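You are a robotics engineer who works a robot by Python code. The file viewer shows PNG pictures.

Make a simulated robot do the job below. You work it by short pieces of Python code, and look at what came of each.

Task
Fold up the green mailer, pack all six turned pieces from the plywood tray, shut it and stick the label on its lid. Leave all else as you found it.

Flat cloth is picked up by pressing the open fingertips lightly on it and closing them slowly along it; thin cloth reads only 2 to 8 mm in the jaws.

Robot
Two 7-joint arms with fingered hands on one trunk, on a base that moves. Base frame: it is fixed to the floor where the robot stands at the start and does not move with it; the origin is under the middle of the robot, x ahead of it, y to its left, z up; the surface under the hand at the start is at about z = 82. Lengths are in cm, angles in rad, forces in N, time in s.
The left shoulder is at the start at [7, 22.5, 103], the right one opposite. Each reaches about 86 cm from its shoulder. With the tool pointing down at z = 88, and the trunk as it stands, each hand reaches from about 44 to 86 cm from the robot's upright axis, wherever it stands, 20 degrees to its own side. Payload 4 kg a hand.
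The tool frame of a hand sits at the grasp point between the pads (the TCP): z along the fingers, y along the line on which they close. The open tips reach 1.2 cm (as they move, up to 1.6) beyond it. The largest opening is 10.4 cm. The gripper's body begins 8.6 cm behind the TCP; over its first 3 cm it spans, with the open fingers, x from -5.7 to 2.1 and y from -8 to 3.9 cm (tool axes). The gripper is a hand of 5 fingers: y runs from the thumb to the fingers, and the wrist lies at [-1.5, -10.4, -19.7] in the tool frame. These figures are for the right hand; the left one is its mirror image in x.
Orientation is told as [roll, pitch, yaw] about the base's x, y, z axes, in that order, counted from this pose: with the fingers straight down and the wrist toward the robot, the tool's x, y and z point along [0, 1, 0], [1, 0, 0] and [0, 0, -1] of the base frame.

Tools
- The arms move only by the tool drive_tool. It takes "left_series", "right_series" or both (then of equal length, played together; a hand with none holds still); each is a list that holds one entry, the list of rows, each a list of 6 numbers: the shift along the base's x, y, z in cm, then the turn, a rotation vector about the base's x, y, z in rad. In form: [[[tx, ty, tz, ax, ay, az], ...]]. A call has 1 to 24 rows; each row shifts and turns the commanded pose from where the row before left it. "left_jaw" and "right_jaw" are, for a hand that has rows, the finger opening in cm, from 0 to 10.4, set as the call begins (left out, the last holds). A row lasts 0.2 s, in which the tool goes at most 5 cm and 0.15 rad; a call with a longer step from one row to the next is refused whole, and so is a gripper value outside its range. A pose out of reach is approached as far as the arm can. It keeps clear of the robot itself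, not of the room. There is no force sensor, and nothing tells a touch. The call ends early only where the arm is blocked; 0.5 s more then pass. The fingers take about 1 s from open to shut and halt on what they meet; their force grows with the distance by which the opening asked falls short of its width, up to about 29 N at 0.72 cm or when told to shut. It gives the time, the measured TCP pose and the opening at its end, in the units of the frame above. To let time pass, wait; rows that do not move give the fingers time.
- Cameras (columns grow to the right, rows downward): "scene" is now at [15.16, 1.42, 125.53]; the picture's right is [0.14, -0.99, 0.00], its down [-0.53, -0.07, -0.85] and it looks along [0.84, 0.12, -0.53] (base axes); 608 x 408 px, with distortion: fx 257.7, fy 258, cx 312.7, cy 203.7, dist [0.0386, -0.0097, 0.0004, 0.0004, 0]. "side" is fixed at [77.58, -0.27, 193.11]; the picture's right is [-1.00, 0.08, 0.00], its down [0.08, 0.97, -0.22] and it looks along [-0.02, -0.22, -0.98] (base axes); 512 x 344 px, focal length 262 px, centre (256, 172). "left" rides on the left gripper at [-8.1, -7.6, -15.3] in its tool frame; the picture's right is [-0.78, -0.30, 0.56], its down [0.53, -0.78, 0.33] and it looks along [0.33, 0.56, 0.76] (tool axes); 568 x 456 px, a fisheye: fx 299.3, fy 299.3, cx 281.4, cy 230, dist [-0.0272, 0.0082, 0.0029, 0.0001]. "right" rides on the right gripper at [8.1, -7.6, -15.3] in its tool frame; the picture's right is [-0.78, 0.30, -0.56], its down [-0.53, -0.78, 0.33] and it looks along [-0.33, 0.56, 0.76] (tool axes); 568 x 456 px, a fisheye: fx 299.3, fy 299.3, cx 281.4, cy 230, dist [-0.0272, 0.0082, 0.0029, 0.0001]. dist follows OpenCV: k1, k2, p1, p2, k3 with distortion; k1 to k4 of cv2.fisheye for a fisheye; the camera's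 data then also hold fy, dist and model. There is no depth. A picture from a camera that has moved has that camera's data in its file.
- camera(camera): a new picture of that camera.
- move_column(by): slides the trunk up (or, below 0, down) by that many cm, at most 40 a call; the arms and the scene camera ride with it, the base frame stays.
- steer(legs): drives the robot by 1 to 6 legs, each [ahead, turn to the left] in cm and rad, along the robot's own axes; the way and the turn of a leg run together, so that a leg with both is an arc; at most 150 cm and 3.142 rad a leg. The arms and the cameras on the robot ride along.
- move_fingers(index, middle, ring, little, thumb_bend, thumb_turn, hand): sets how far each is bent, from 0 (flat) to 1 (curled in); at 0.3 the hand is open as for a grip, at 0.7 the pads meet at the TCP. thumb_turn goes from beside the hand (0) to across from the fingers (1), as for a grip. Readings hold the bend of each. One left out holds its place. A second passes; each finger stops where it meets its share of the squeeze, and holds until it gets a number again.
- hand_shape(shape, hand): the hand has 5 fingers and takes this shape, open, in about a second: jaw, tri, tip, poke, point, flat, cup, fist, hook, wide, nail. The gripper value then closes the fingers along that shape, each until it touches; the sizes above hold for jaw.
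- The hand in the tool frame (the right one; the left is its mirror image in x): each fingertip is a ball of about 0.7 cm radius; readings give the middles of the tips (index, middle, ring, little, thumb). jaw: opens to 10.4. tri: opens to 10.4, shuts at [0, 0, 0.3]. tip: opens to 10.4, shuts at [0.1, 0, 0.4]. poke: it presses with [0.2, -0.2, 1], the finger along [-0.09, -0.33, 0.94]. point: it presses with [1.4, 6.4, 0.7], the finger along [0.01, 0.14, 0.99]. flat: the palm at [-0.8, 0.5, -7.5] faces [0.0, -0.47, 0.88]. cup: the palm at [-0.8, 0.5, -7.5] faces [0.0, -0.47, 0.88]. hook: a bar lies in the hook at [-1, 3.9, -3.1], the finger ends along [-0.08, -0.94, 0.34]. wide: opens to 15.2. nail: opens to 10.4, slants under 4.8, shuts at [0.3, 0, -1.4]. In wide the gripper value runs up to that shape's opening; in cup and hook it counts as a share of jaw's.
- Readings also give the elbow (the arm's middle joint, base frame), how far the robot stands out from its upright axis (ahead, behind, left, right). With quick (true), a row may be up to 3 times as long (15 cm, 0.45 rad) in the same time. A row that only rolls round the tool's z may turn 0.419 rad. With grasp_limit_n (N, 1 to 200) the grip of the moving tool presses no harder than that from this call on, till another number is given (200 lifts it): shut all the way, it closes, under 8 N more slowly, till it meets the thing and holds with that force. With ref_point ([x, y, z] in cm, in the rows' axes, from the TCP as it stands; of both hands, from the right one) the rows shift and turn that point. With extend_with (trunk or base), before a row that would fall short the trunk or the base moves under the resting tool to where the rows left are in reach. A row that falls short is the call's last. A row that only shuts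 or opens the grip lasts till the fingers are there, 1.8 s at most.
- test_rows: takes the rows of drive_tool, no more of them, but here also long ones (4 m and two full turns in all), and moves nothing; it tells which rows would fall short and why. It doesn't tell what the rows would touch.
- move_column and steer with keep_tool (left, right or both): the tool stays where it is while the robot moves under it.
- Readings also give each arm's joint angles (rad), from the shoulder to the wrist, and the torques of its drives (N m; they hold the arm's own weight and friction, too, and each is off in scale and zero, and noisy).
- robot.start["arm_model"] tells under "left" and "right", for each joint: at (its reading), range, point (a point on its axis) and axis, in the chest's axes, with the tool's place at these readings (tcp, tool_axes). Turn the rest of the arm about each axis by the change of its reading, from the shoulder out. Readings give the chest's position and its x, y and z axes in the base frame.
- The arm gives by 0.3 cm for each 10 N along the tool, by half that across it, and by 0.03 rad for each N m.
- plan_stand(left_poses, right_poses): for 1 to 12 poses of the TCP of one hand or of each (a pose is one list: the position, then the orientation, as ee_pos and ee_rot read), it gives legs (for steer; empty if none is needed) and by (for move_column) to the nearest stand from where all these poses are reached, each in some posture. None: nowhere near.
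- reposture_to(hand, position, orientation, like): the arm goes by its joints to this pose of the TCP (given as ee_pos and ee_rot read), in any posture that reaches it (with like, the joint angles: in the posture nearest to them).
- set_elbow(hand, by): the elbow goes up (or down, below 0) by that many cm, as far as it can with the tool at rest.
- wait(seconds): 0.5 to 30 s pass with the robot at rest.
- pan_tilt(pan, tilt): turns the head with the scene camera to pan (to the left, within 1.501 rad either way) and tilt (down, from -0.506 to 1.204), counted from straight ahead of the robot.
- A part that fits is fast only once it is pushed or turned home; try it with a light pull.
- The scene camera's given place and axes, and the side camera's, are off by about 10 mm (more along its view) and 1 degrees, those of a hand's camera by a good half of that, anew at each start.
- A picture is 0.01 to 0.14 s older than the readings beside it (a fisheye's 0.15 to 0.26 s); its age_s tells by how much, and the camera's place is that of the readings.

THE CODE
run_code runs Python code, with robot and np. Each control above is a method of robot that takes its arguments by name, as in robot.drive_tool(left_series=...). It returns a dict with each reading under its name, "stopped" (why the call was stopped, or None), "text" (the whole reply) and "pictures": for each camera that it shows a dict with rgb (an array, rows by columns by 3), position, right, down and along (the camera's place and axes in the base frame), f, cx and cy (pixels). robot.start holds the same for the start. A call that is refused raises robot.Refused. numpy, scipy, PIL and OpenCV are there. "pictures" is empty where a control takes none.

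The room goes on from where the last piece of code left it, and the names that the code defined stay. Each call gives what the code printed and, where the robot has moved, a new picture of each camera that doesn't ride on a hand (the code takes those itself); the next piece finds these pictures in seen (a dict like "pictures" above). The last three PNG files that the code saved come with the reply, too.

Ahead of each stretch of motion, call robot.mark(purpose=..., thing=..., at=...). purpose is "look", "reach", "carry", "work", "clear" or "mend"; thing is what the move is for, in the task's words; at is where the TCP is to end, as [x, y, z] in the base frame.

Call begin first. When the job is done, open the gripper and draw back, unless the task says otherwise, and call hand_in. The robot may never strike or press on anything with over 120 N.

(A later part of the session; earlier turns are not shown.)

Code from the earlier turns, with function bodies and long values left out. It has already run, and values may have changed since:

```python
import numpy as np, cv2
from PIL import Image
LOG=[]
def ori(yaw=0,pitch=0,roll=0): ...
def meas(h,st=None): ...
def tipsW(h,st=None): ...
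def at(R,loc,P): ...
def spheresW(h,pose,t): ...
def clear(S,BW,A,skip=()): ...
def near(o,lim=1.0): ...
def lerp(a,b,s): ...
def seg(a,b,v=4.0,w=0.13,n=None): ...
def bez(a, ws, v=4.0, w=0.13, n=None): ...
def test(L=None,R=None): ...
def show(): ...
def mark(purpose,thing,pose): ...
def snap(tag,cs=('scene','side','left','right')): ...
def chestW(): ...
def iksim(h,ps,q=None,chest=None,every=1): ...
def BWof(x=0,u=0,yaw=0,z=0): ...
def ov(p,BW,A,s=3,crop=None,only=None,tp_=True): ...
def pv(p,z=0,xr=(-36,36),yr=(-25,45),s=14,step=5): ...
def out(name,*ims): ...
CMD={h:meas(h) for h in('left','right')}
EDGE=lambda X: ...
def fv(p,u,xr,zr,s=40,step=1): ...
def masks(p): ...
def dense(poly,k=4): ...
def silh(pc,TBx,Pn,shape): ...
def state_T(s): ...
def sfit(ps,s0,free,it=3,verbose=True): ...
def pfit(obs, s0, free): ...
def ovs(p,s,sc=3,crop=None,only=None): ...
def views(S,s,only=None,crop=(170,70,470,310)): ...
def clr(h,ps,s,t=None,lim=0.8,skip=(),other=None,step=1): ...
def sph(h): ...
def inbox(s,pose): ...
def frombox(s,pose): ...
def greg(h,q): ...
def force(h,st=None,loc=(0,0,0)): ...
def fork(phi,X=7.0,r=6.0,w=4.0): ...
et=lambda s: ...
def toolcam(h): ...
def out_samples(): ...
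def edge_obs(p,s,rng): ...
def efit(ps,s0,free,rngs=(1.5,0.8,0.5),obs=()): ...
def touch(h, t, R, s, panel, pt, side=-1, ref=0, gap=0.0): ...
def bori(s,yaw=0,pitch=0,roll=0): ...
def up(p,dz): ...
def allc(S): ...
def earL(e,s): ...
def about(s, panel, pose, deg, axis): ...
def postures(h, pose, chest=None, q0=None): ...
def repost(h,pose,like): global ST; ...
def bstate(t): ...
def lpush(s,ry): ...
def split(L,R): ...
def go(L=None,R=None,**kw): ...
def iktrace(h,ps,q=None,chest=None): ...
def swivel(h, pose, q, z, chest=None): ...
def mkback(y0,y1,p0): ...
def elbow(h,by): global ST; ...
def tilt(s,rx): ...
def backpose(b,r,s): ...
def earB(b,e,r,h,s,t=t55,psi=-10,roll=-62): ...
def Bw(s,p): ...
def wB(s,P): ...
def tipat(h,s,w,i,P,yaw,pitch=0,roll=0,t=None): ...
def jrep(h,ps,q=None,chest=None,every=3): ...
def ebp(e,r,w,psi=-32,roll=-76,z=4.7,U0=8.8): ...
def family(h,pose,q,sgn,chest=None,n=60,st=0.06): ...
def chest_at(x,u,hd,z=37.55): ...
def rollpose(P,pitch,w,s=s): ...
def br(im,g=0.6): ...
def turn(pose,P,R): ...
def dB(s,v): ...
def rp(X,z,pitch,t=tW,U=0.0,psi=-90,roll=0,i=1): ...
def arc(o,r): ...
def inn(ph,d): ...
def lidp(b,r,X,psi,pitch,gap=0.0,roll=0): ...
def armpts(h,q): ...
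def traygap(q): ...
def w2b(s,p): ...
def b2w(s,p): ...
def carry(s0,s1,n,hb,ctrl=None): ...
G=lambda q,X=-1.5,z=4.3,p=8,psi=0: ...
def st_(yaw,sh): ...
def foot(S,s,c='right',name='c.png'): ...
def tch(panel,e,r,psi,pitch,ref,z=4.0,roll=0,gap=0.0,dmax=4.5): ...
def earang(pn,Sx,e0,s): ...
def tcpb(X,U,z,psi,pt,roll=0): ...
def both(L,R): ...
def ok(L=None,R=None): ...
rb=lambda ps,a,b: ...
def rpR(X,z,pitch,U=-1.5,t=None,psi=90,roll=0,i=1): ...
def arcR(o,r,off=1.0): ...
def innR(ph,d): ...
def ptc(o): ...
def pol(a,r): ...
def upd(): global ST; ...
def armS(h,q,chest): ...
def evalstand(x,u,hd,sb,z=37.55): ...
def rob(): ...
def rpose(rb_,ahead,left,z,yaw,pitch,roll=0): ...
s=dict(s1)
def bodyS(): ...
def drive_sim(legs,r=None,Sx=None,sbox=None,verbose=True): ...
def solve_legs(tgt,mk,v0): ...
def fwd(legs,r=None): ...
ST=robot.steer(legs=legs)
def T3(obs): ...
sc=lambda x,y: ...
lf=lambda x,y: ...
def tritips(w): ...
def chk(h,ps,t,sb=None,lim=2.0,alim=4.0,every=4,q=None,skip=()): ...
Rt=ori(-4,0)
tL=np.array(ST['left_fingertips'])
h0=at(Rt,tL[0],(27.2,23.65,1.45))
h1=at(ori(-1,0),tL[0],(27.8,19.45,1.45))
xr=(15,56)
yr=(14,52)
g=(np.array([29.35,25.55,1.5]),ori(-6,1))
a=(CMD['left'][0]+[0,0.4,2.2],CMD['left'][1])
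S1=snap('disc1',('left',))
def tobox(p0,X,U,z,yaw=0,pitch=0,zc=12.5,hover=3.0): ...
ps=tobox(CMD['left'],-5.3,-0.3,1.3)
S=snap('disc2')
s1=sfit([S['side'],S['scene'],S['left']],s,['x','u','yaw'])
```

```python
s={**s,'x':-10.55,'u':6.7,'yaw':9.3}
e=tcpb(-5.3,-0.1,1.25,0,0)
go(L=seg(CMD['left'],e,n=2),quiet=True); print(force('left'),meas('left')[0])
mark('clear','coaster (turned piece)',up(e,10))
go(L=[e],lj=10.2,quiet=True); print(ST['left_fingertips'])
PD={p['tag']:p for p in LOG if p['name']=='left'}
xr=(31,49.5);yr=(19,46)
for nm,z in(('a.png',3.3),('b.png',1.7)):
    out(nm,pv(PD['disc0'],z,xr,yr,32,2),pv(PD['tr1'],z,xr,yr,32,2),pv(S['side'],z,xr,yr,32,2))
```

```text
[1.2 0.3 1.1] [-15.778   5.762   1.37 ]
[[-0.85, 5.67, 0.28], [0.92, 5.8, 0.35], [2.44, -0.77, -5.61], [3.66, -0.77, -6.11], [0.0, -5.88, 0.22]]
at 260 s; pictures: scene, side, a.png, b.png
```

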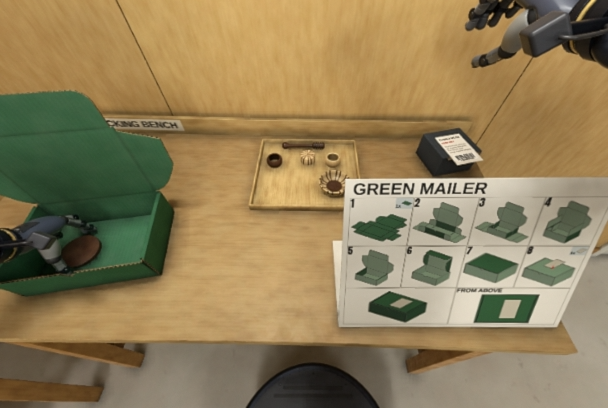

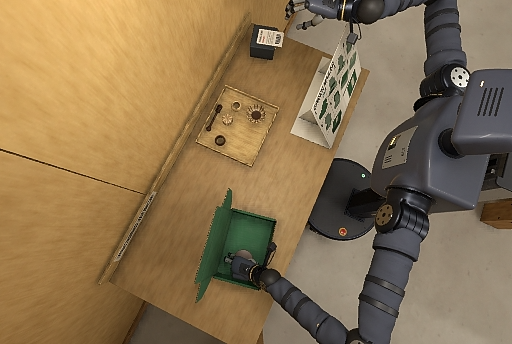

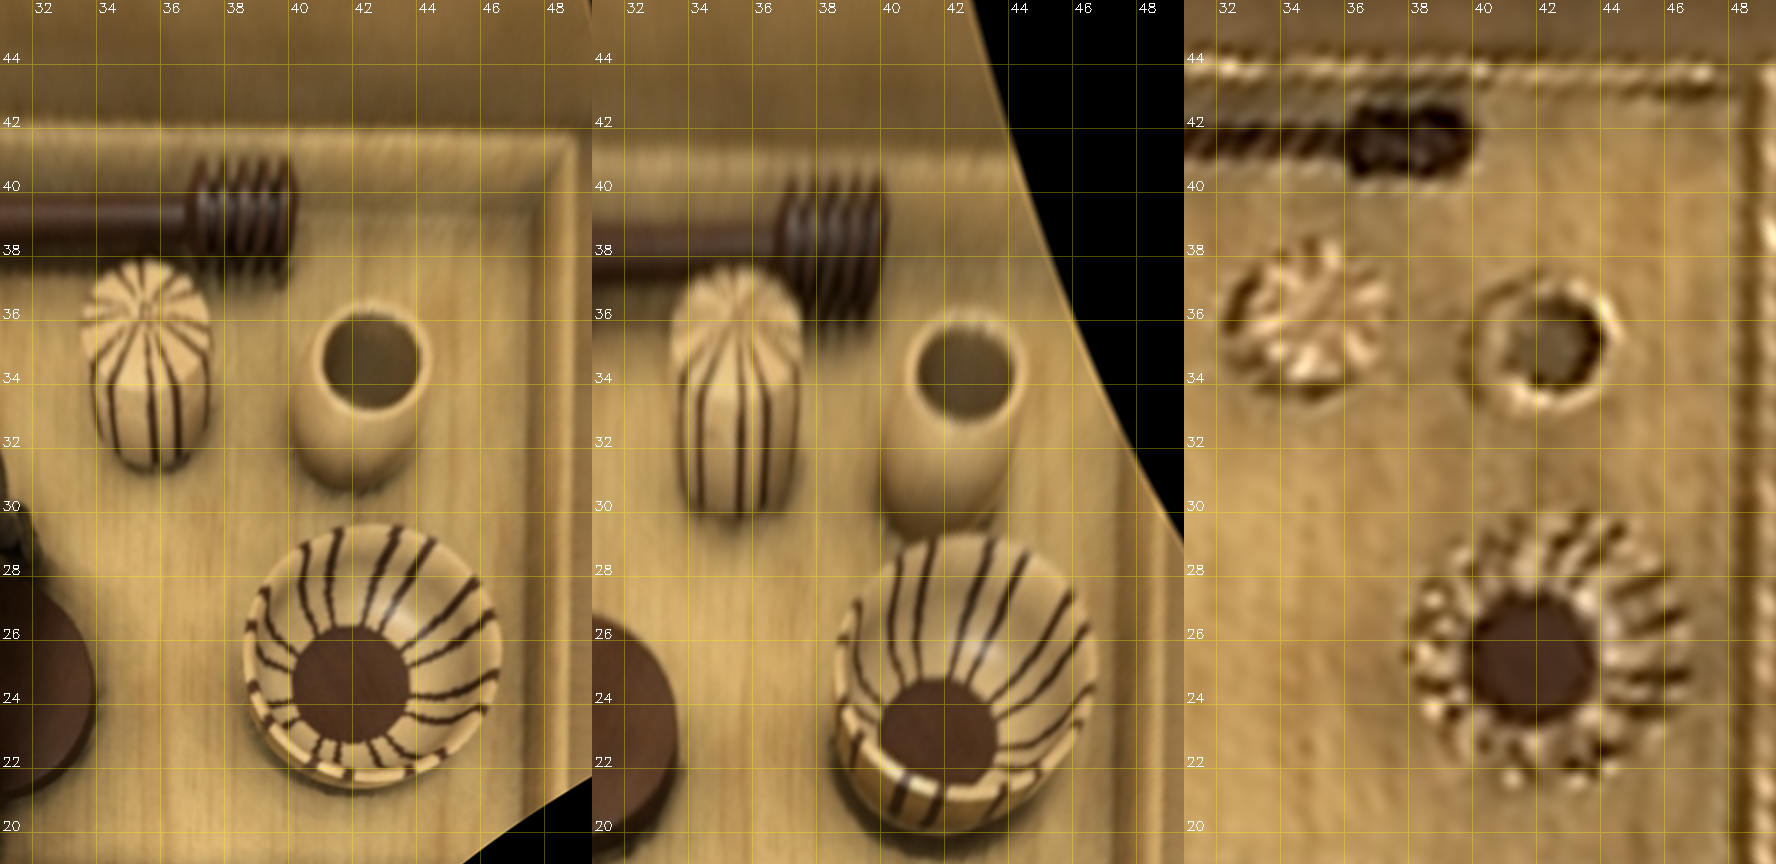

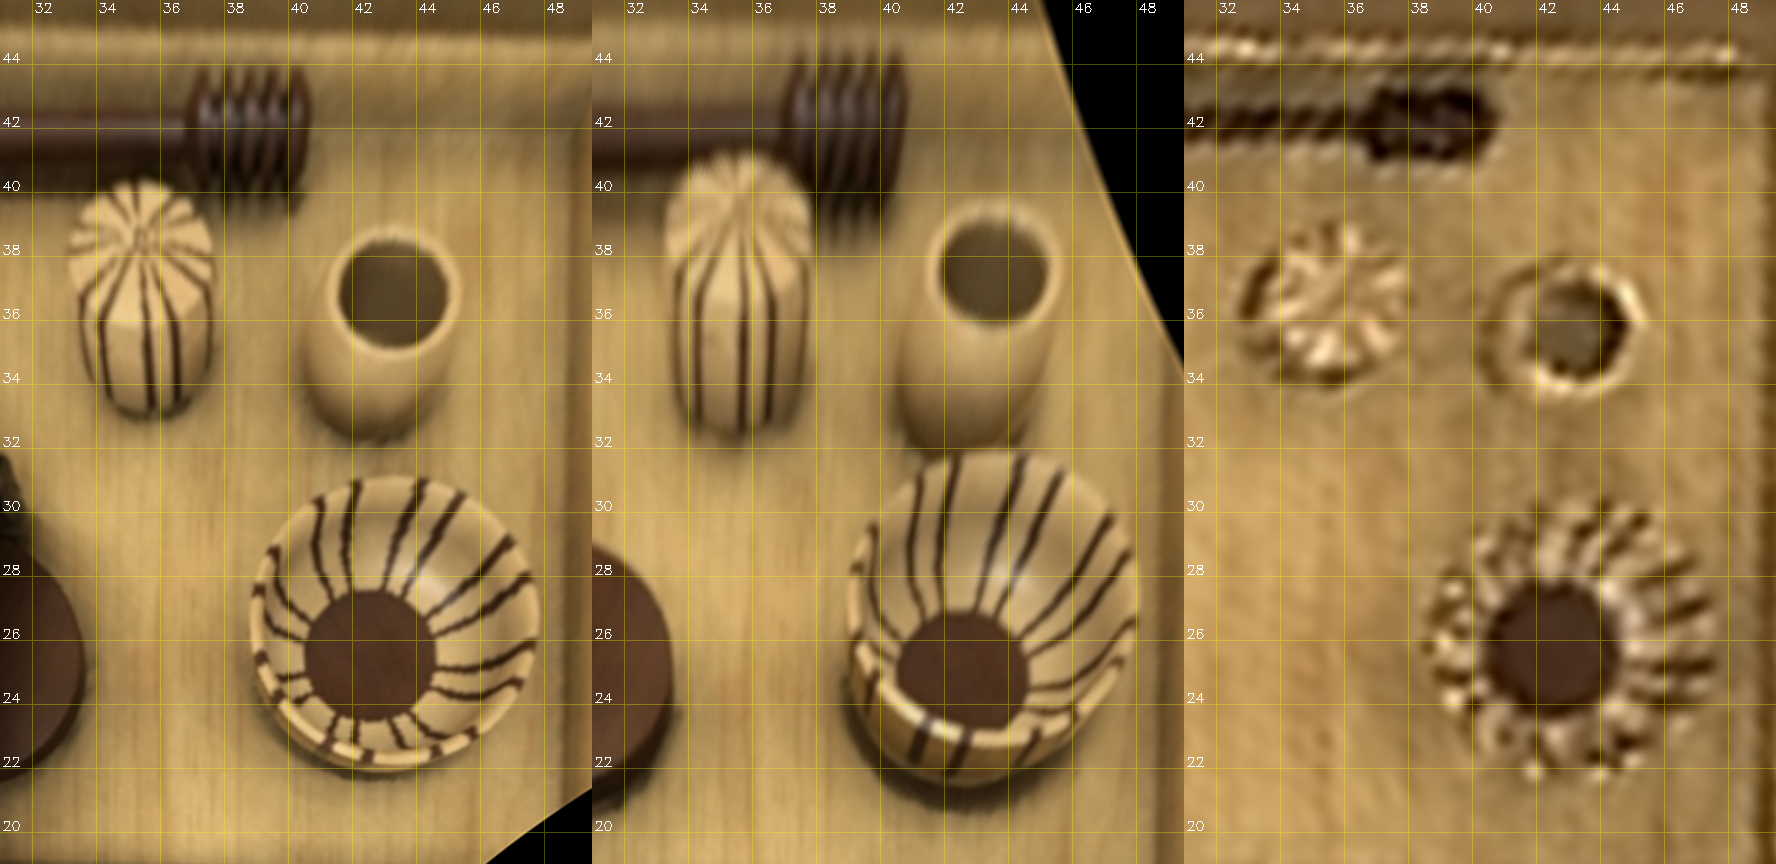

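```python
def totray(p0,g,zc=12.5,hover=4.0):
    a=(np.array([*p0[0][:2],9.0]),p0[1]); mid=(np.array([14.,6,zc+4]),lerp(p0,g,0.5)[1]); h=up(g,hover)
    return seg(p0,a,v=4.0)+bez(a,[up(a,7),mid,(g[0]+[-9,1,zc],g[1]),up(g,zc),h],v=4.6,w=0.13)
g=(np.array([42.75,25.75,2.45]),ori(-15,1))
ps=totray(CMD['left'],g)+[up(g,1.6),g]
chk('left',ps,np.array(ST['left_fingertips']),lim=1.2,every=5)
print(len(ps),[near(clear(spheresW('left',p,tritips(10.2)),None,None),8).get('card') for p in ps])
```

```text
0 [-15.8   5.7   5.1] [ 0.15  1.82 -0.82  1.88  0.96 -0.32  0.92] e 0.0 elb [-18. -29.  45.] mg 0.63  
  5 [ 0.2  8.8 14.7] [ 0.02  1.64 -0.19  2.24  1.01 -0.93  0.92] e 0.0 elb [-18. -27.  40.] mg 0.27  
  10 [21.4 16.8 15.1] [ 0.78  0.65 -0.7   2.09  0.63 -1.65  0.76] e 0.0 elb [-4. -9. 20.] mg 0.36  
  15 [41.3 25.5 10.6] [ 0.97  0.11 -0.96  1.46  0.42 -1.44  0.71] e 0.0 elb [13. -1. 20.] mg 0.51  
  18 [42.8 25.8  2.4] [ 0.88  0.08 -1.03  1.31  0.34 -1.25  0.74] e 0.0 elb [14. -3. 18.] mg 0.48  
19 [None, None, None, None, None, None, None, None, None, None, None, (7.6, 22), (5.2, 22), (4.5, 22), (5.7, 22), (6.6, 21), (6.5, 21), (7.3, 21), None]
at 260 s; pictures: none, as the robot has not moved
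```

```python
mark('reach','bowl (turned piece)',g)
go(L=ps,quiet=True); print(force('left'),meas('left')[0])
S=snap('bowl0',('left','side'))
go(L=[CMD['left']],lj=0,grasp_limit_n=10); print(ST['left_fingertips'],force('left'))
S1=snap('bowl1',('left',))
out('a.png',*[cv2.resize(x['left']['rgb'],None,fx=1.7,fy=1.7,interpolation=cv2.INTER_CUBIC) for x in(S,S1)])
foot(S,s,'side')
```

```text
[ 0.5 -0.3  0.2] [42.872 25.928  2.63 ]
left p [42.83 25.93  2.65] ypr [-14.8   1.    0.1] err [0.08 0.18 0.2 ] [0.  0.1 0.2] w 7.96 q [0.881, 0.072, -1.016, 1.312, 0.335, -1.257, 0.724] elb [14. -3. 18.]
right p [61.49 21.45 38.77] ypr [ 9.7 40.2 -0.2] err [-0.01  0.03 -0.01] [0. 0. 0.] w 3.68 q [1.719, 1.244, -1.398, 2.203, 0.703, -0.923, 1.093] elb [ 90. -17.  40.]
[[-0.86, 4.84, 0.36], [0.95, 4.73, 0.43], [2.44, -0.77, -5.61], [3.66, -0.77, -6.11], [-0.03, -4.82, 0.35]] [ 0.5  0.1 -0.1]
at 266 s; pictures: scene, side, a.png, c.png
```

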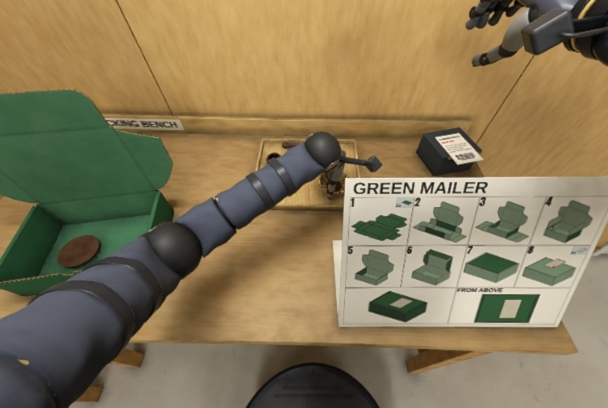

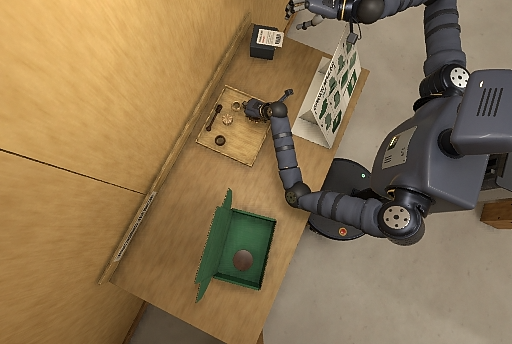

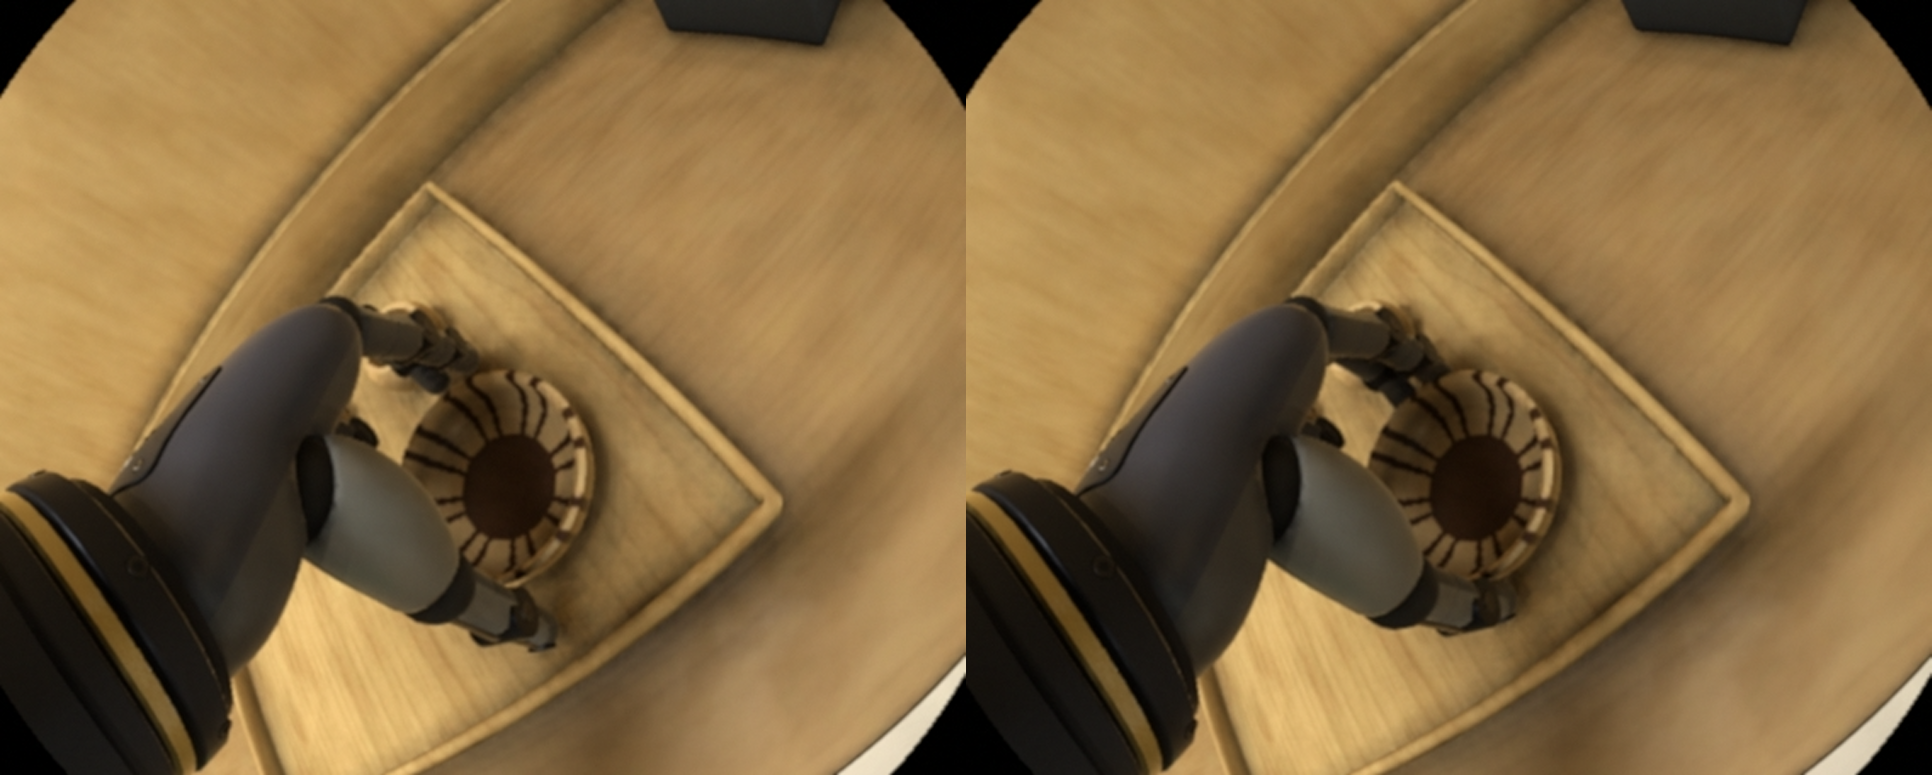

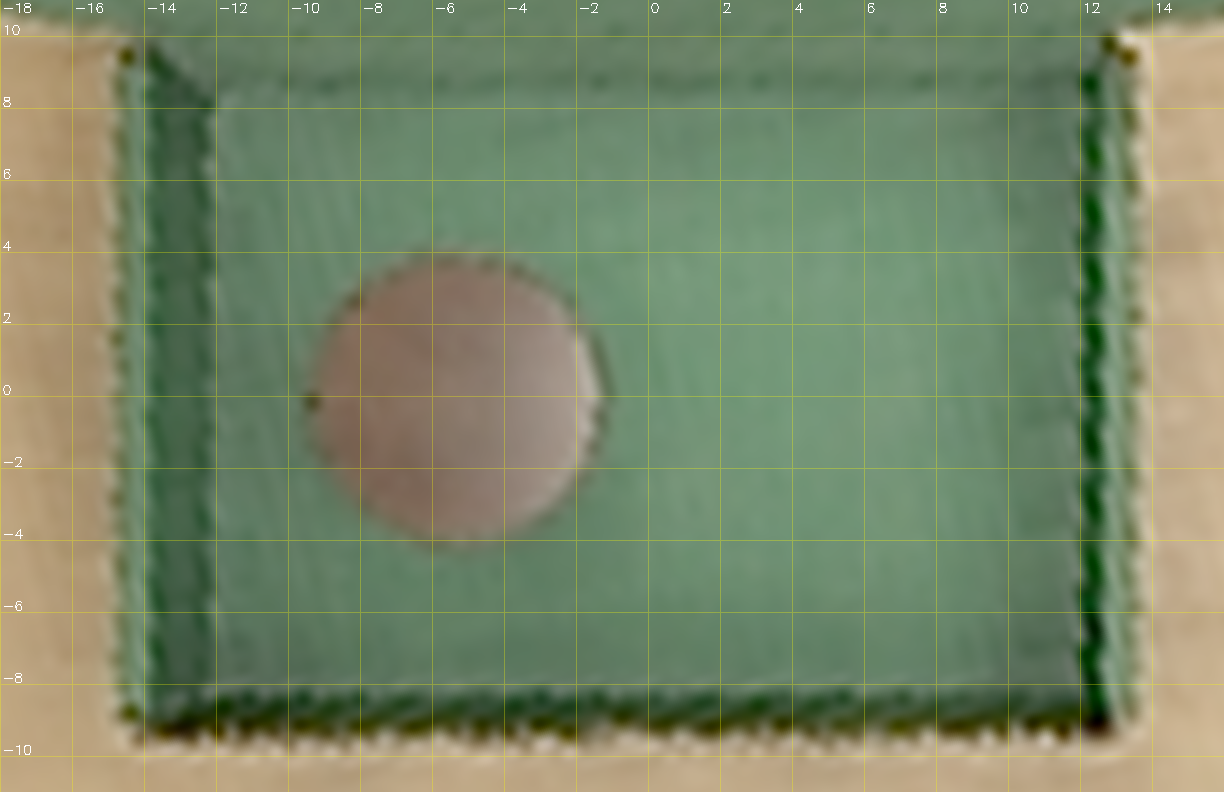

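```python
def tobox(p0,e,zc=12.5,hover=2.5,side=-9):
    a=up(p0,2.2); mid=(np.array([15.,3,zc+4]),lerp(p0,e,0.6)[1]); top=(np.array([*e[0][:2],9.5]),e[1])
    return [up(p0,0.8),a]+bez(a,[up(a,zc-3),(a[0]+[side*1.6,1,zc-2],a[1]),mid,(top[0]+[2,0,7],top[1]),top],v=4.6,w=0.13)+seg(top,up(e,hover),v=3)
e=tcpb(-5.25,-0.25,3.4,0,0.5)
ps=tobox(CMD['left'],e,zc=13.5,hover=1.2)+[e]
chk('left',ps,np.array(ST['left_fingertips']),lim=1.5,every=30)
print([near(clear(spheresW('left',p,tritips(8)),None,None),8).get('card') for p in ps[:8]]); print([wB(s,p[0]).round(1).tolist() for p in ps[-9:]])
mark('carry','bowl (turned piece)',e)
go(L=ps); print(ST['left_width'],force('left'))
S=snap('bowl2')
out('a.png',cv2.resize(br(S['left']['rgb'],0.7),None,fx=1.9,fy=1.9,interpolation=cv2.INTER_CUBIC),cv2.resize(br(S['scene']['rgb'][170:310,0:180],0.7),None,fx=4.5,fy=4.5,interpolation=cv2.INTER_CUBIC))
```

```text
0 [42.8 25.8  3.2] [ 0.89  0.07 -1.01  1.33  0.34 -1.28  0.72] e 0.0 elb [14. -3. 18.] mg 0.47  
  20 [-15.7   5.6   3.4] [-0.5   0.97  0.52  1.87  0.95 -1.01  0.17] e 0.0 elb [-13. -36.  21.] mg 0.64  
[(7.7, 21), (7.1, 21), (6.5, 21), (6.2, 22), (5.0, 22), (4.8, 22), (6.4, 22), None]
[[14.6, -0.3, 15.7], [10.3, -0.8, 15.3], [6.1, -1.1, 14.7], [1.9, -1.1, 13.8], [-2.2, -0.8, 12.3], [-5.2, -0.2, 9.5], [-5.2, -0.2, 7.0], [-5.2, -0.2, 4.6], [-5.2, -0.2, 3.4]]
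left p [-15.73   5.62   3.49] ypr [9.6 0.7 0.2] err [-0.03  0.02  0.09] [0.1 0.3 0.3] w 7.86 q [0.188, 1.78, -0.871, 1.878, 0.831, -0.326, 1.012] elb [-18. -29.  43.]
right p [61.5  21.4  38.79] ypr [ 9.7 40.2 -0.2] err [ 0.01 -0.02  0.01] [0. 0. 0.] w 3.68 q [1.719, 1.244, -1.398, 2.201, 0.703, -0.923, 1.093] elb [ 90. -17.  40.]
7.86 [1.  0.6 1.2]
at 272 s; pictures: scene, side, a.png
```

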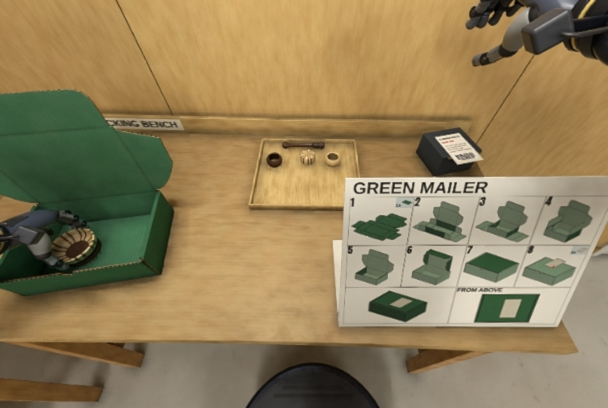

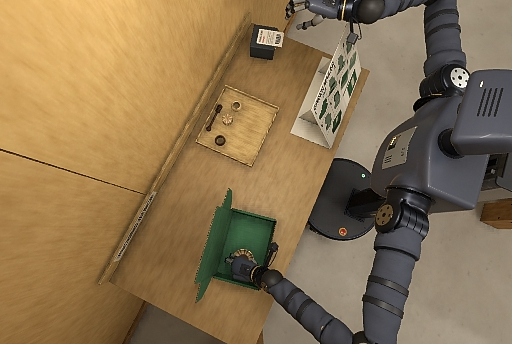

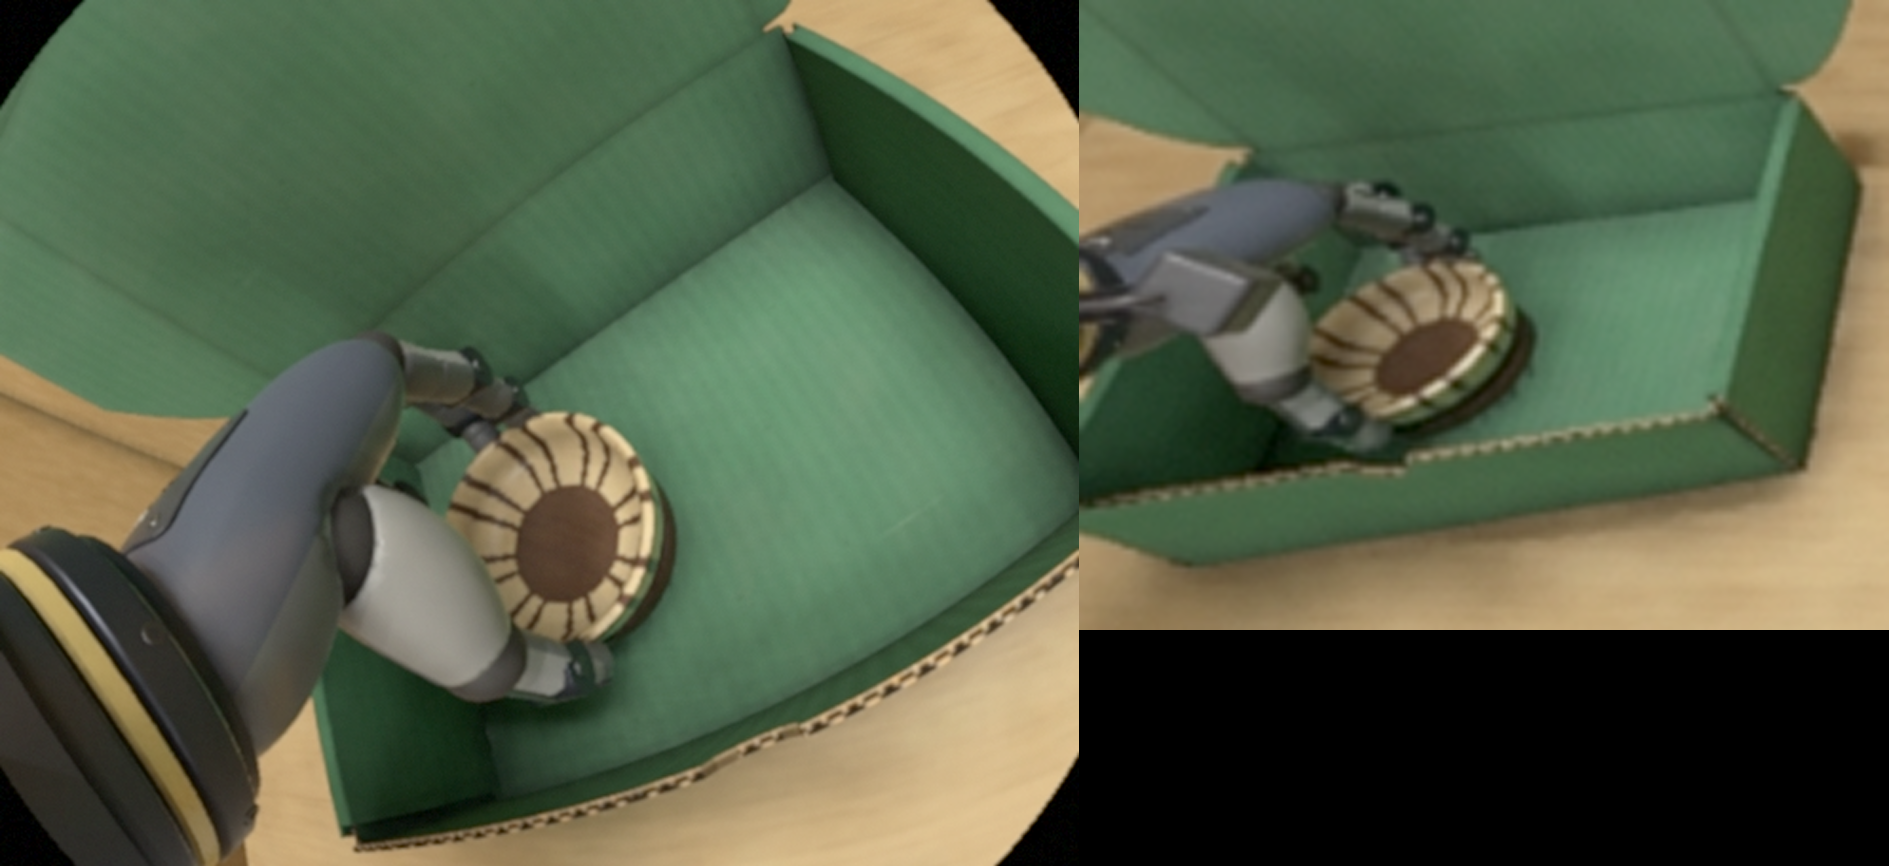

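```python
mark('clear','bowl (turned piece)',up(CMD['left'],6))
p0=CMD['left']
go(L=[p0,p0,up(p0,2.5)],lj=9.7,quiet=True)
g=(np.array([35.3,36.15,2.75]),ori(-4,8))
ps=totray(CMD['left'],g,zc=10,hover=3.5)
chk('left',ps,tritips(8),lim=1.2,every=30)
mark('reach','knob (turned piece)',g)
go(L=ps,lj=6.3); print(ST['left_fingertips'])
S=snap('knob0',('left','side'))
xr=(22,50);yr=(28,48)
out('a.png',cv2.resize(S['left']['rgb'],None,fx=1.7,fy=1.7,interpolation=cv2.INTER_CUBIC),pv(S['left'],3.3,xr,yr,32,2))
foot(S,s,'side'); print(tipsW('left').round(1))
```

```text
0 [-15.7   5.6   9. ] [ 0.11  1.95 -0.77  1.93  1.09 -0.28  0.88] e 0.0 elb [-16. -29.  49.] mg 0.58  
  5 [ 3.  12.2 13.7] [ 0.27  1.2  -0.26  2.21  0.81 -1.29  0.79] e 0.0 elb [-16. -24.  26.] mg 0.31 {'dR': (0.1, 11), 'l': (1.2, 11)} 
  6 [ 6.7 14.4 13.7] [ 0.44  1.04 -0.39  2.18  0.72 -1.41  0.78] e 0.0 elb [-13. -20.  23.] mg 0.34 {'dR': (-0.9, 11)} 
  7 [10.3 16.8 13.6] [ 0.56  0.9  -0.5   2.12  0.63 -1.48  0.77] e 0.0 elb [-10. -16.  21.] mg 0.39 {'dR': (0.2, 20)} 
  15 [35.3 36.2  6.2] [ 0.98  0.08 -0.88  1.08  0.26 -1.12  0.71] e 0.0 elb [14. -1. 20.] mg 0.48  
left p [35.4  36.32  6.38] ypr [-4.1  7.8 -0.1] err [0.1  0.17 0.13] [-0.2 -0.  -0.1] w 6.47 q [0.993, 0.08, -0.902, 1.07, 0.272, -1.119, 0.728] elb [14. -1. 21.]
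right p [61.48 21.46 38.76] ypr [ 9.8 40.2 -0.2] err [-0.01  0.04 -0.02] [0.  0.  0.1] w 3.68 q [1.716, 1.246, -1.4, 2.203, 0.698, -0.922, 1.096] elb [ 90. -17.  40.]
[[-0.86, 3.78, 0.38], [0.89, 3.85, 0.42], [2.5, -0.71, -5.49], [3.57, -0.77, -6.22], [0.05, -3.92, 0.37]]
[[36.5 40.   6.5]
 [34.8 40.2  6.5]
 [32.8 35.  11.7]
 [31.7 35.  12.4]
 [35.1 32.5  5.5]]
at 277 s; pictures: scene, side, a.png, c.png
```

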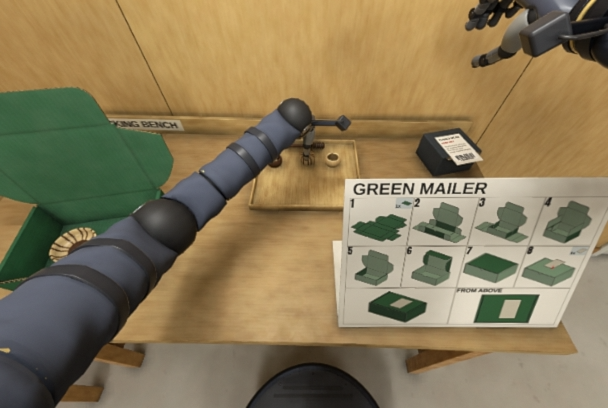

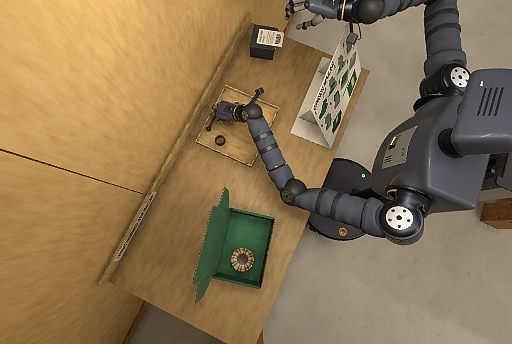

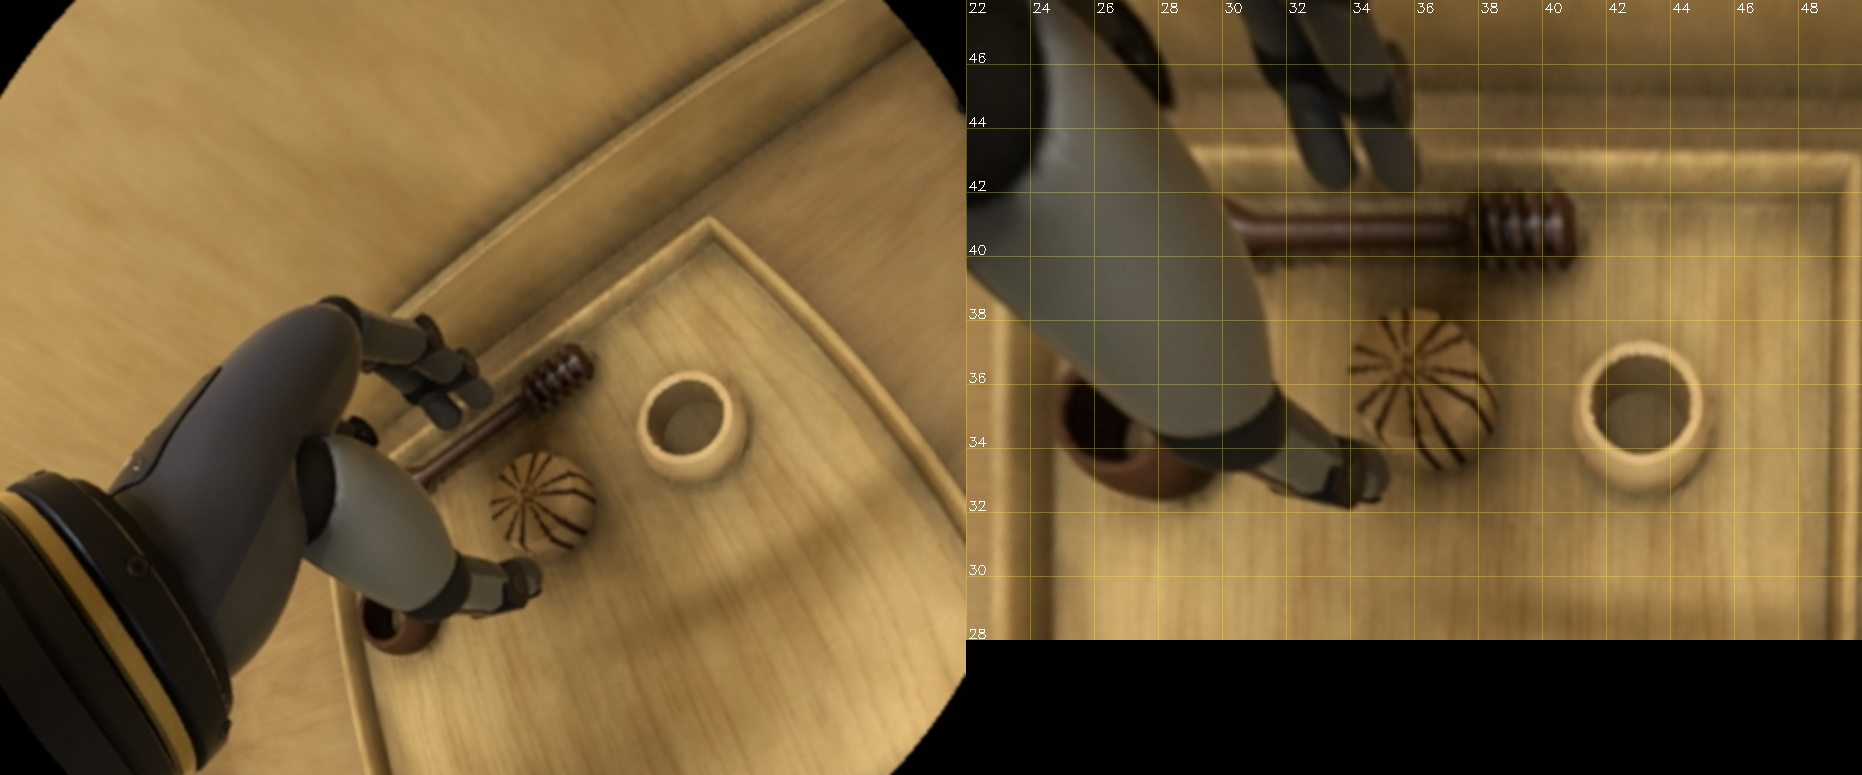

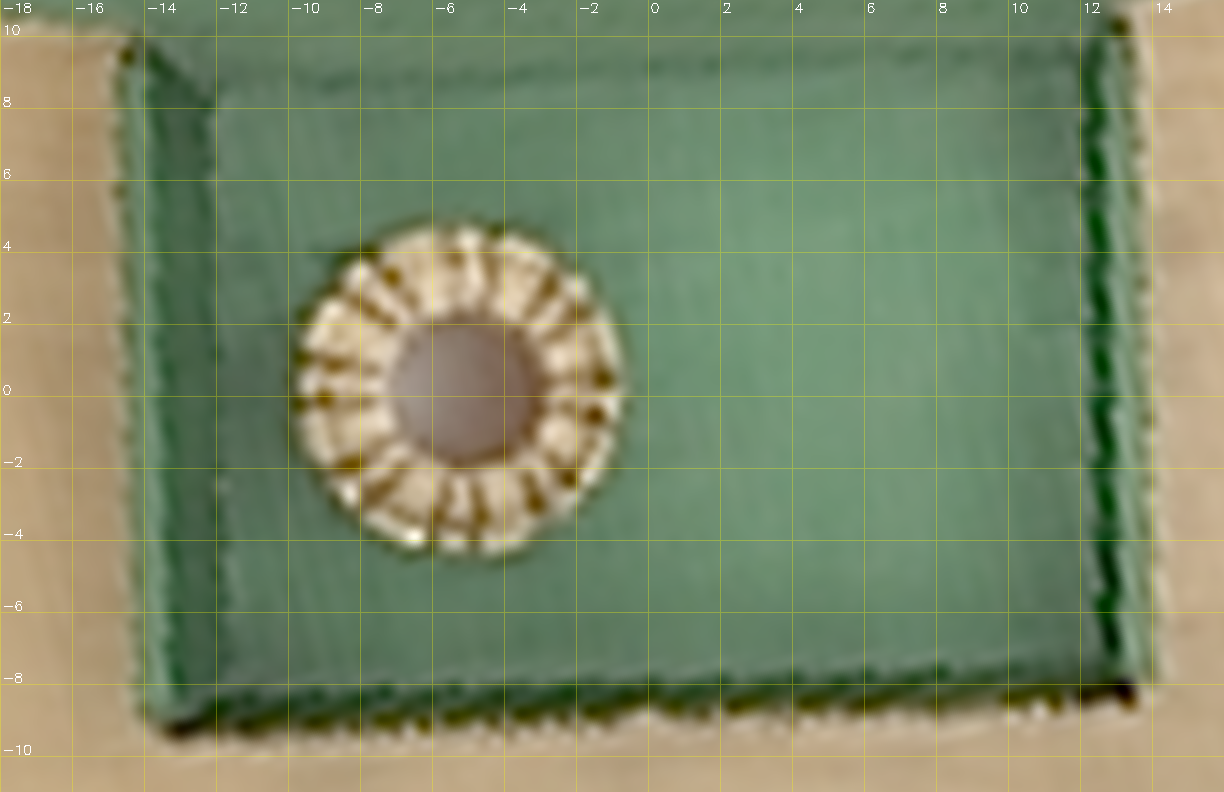

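```python
s=sfit([S['side']],s,['x','u','yaw'])
g=(np.array([35.55,36.1,2.7]),ori(-4,6))
go(L=seg(CMD['left'],g,n=2),quiet=True); print(meas('left')[0],force('left'))
go(L=[CMD['left']],lj=0,grasp_limit_n=10,quiet=True); print(ST['left_fingertips'],ST['left_width'],force('left'))
S1=snap('knob1',('left',))
out('a.png',cv2.resize(S1['left']['rgb'],None,fx=1.7,fy=1.7,interpolation=cv2.INTER_CUBIC))
def gate(h,ps,t,lim=1.0,alim=2.0,sb=None,skip=('base','table')):
    sb=sb or s; Q,E,El=iktrace(h,ps); ch=chestW(); bad=[]; mn={}
    for i,p in enumerate(ps):
        for kind,Sx,l in(('hand',spheresW(h,p,t),lim),('arm',armS(h,Q[i],ch),alim)):
            for k,v in clear(Sx,state_T(sb),sb,skip).items():
                if k in skip: continue
                if (kind,k) not in mn or v[0]<mn[kind,k][0]: mn[kind,k]=(round(float(v[0]),1),v[1],i)
                if v[0]<(max(l,3.0) if k=='card' else l): bad.append((kind,k,i,round(float(v[0]),1),v[1]))
    print(len(ps),{k:v for k,v in mn.items() if v[0]<3.5})
    if bad: raise Exception(bad)
def lane(p0,p1,zc=13.0):
    # control points in front of the lid, from the tray side (p0) to the box side (p1)
    return [(np.array([25.,16,zc+1]),lerp(p0,p1,0.3)[1]),(np.array([17.,-3,zc+3]),lerp(p0,p1,0.6)[1])]
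def tobox(p0,e,zc=12.5,hover=2.5,ztop=10.0):
    a=up(p0,2.2); top=(np.array([*e[0][:2],ztop]),e[1]); fr=Bw(s,[*(wB(s,e[0])[:1]+2),min(0,wB(s,e[0])[1]),ztop+7])
    return [up(p0,0.8),a]+bez(a,[up(a,zc-3)]+lane(p0,e,zc)+[(fr,top[1]),top],v=4.6,w=0.13)+seg(top,up(e,hover),v=3)
def totray(p0,g,zc=12.5,hover=4.0,ztop=10.0):
    a=(np.array([*p0[0][:2],ztop]),p0[1]); fr=Bw(s,[*(wB(s,p0[0])[:1]+2),min(0,wB(s,p0[0])[1]),ztop+7])
    return seg(p0,a,v=4.0)+bez(a,[(fr,a[1])]+lane(g,p0,zc)[::-1]+[up(g,zc-1),up(g,hover)],v=4.6,w=0.13)
e=tcpb(-4.85,-0.2,4.35,0,6)
ps=tobox(CMD['left'],e,hover=1.3)+[e]
gate('left',ps,np.array(ST['left_fingertips'])); print([wB(s,p[0]).round(0).tolist() for p in ps])
```

```text
sfit 1040 -> 705 {'x': -10.51, 'u': 7.42, 'yaw': 11.38}
[35.553 36.123  2.72 ] [ 1.   0.3 -0.2]
[[-0.89, 2.18, 0.4], [0.87, 2.36, 0.34], [2.5, -0.71, -5.49], [3.57, -0.77, -6.22], [0.04, -3.01, 0.31]] 3.57 [ 0.4 -0.4  0.8]
21 {('hand', 'f'): (2.5, 14, 20), ('hand', 'sL'): (2.7, 13, 20), ('hand', 'iL'): (2.6, 13, 20)}
[[51.0, 19.0, 4.0], [51.0, 19.0, 5.0], [50.0, 18.0, 9.0], [47.0, 15.0, 11.0], [44.0, 12.0, 12.0], [41.0, 9.0, 13.0], [38.0, 6.0, 13.0], [35.0, 3.0, 14.0], [31.0, 1.0, 14.0], [27.0, -1.0, 14.0], [23.0, -3.0, 15.0], [19.0, -4.0, 15.0], [15.0, -4.0, 15.0], [11.0, -4.0, 15.0], [6.0, -4.0, 14.0], [2.0, -3.0, 14.0], [-2.0, -1.0, 13.0], [-5.0, -0.0, 10.0], [-5.0, -0.0, 8.0], [-5.0, -0.0, 6.0], [-5.0, -0.0, 4.0]]
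at 280 s; pictures: scene, side, a.png
```

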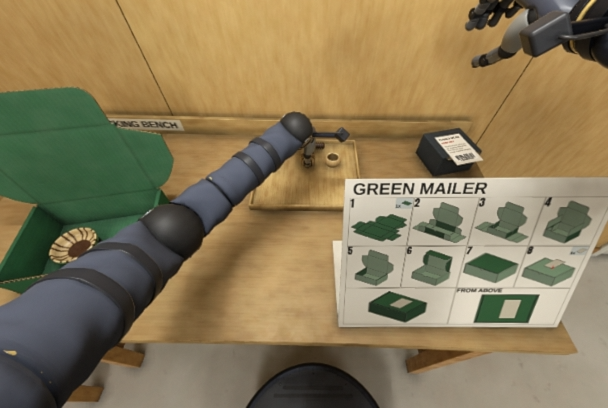

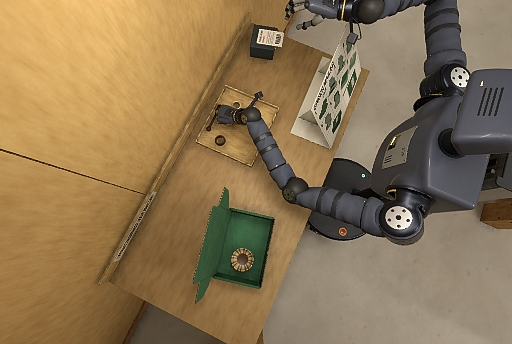

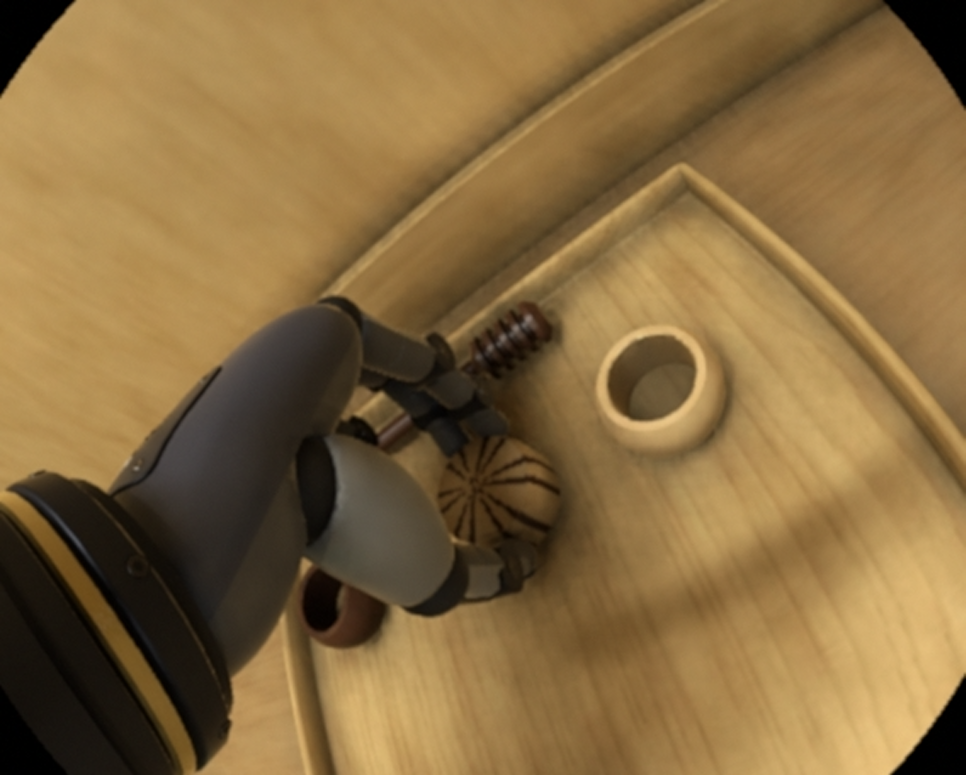

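```python
e=tcpb(-4.95,-0.05,4.25,0,6)
ps=tobox(CMD['left'],e,hover=1.3)+[e]
gate('left',ps,np.array(ST['left_fingertips']))
mark('carry','knob (turned piece)',e)
go(L=ps); print(ST['left_width'],force('left'))
S=snap('knob2')
out('a.png',cv2.resize(br(S['left']['rgb'],0.7),None,fx=1.9,fy=1.9,interpolation=cv2.INTER_CUBIC),cv2.resize(br(S['scene']['rgb'][170:310,0:180],0.7),None,fx=4.5,fy=4.5,interpolation=cv2.INTER_CUBIC))
PD={p['tag']:p for p in LOG if p['name']=='left'}
xr=(25,45);yr=(38,47)
Image.fromarray(np.vstack([np.hstack([pv(p,z,xr,yr,45,1) for p in(PD['knob0'],PD['disc0'])]) for z in(1.45,1.85)]+[np.hstack([pv(S[c],1.45,xr,yr,45,1) for c in('side','scene')])])).save('b.png')
```

```text
21 {('hand', 'f'): (2.7, 14, 20), ('hand', 'ebL'): (3.3, 13, 20), ('hand', 'sL'): (2.6, 13, 20), ('hand', 'iL'): (2.4, 13, 20)}
left p [-15.3    6.45   4.17] ypr [11.5  6.1  0. ] err [ 0.06  0.06 -0.08] [0.1 0.  0.1] w 3.43 q [0.253, 1.784, -0.955, 1.923, 0.419, -0.328, 1.428] elb [-18. -29.  43.]
right p [61.46 21.44 38.79] ypr [ 9.8 40.2 -0.2] err [-0.03  0.02  0.01] [0.  0.  0.1] w 3.68 q [1.717, 1.246, -1.4, 2.203, 0.698, -0.922, 1.096] elb [ 90. -17.  40.]
3.43 [ 0.7  3.2 -3.6]
at 285 s; pictures: scene, side, a.png, b.png
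```

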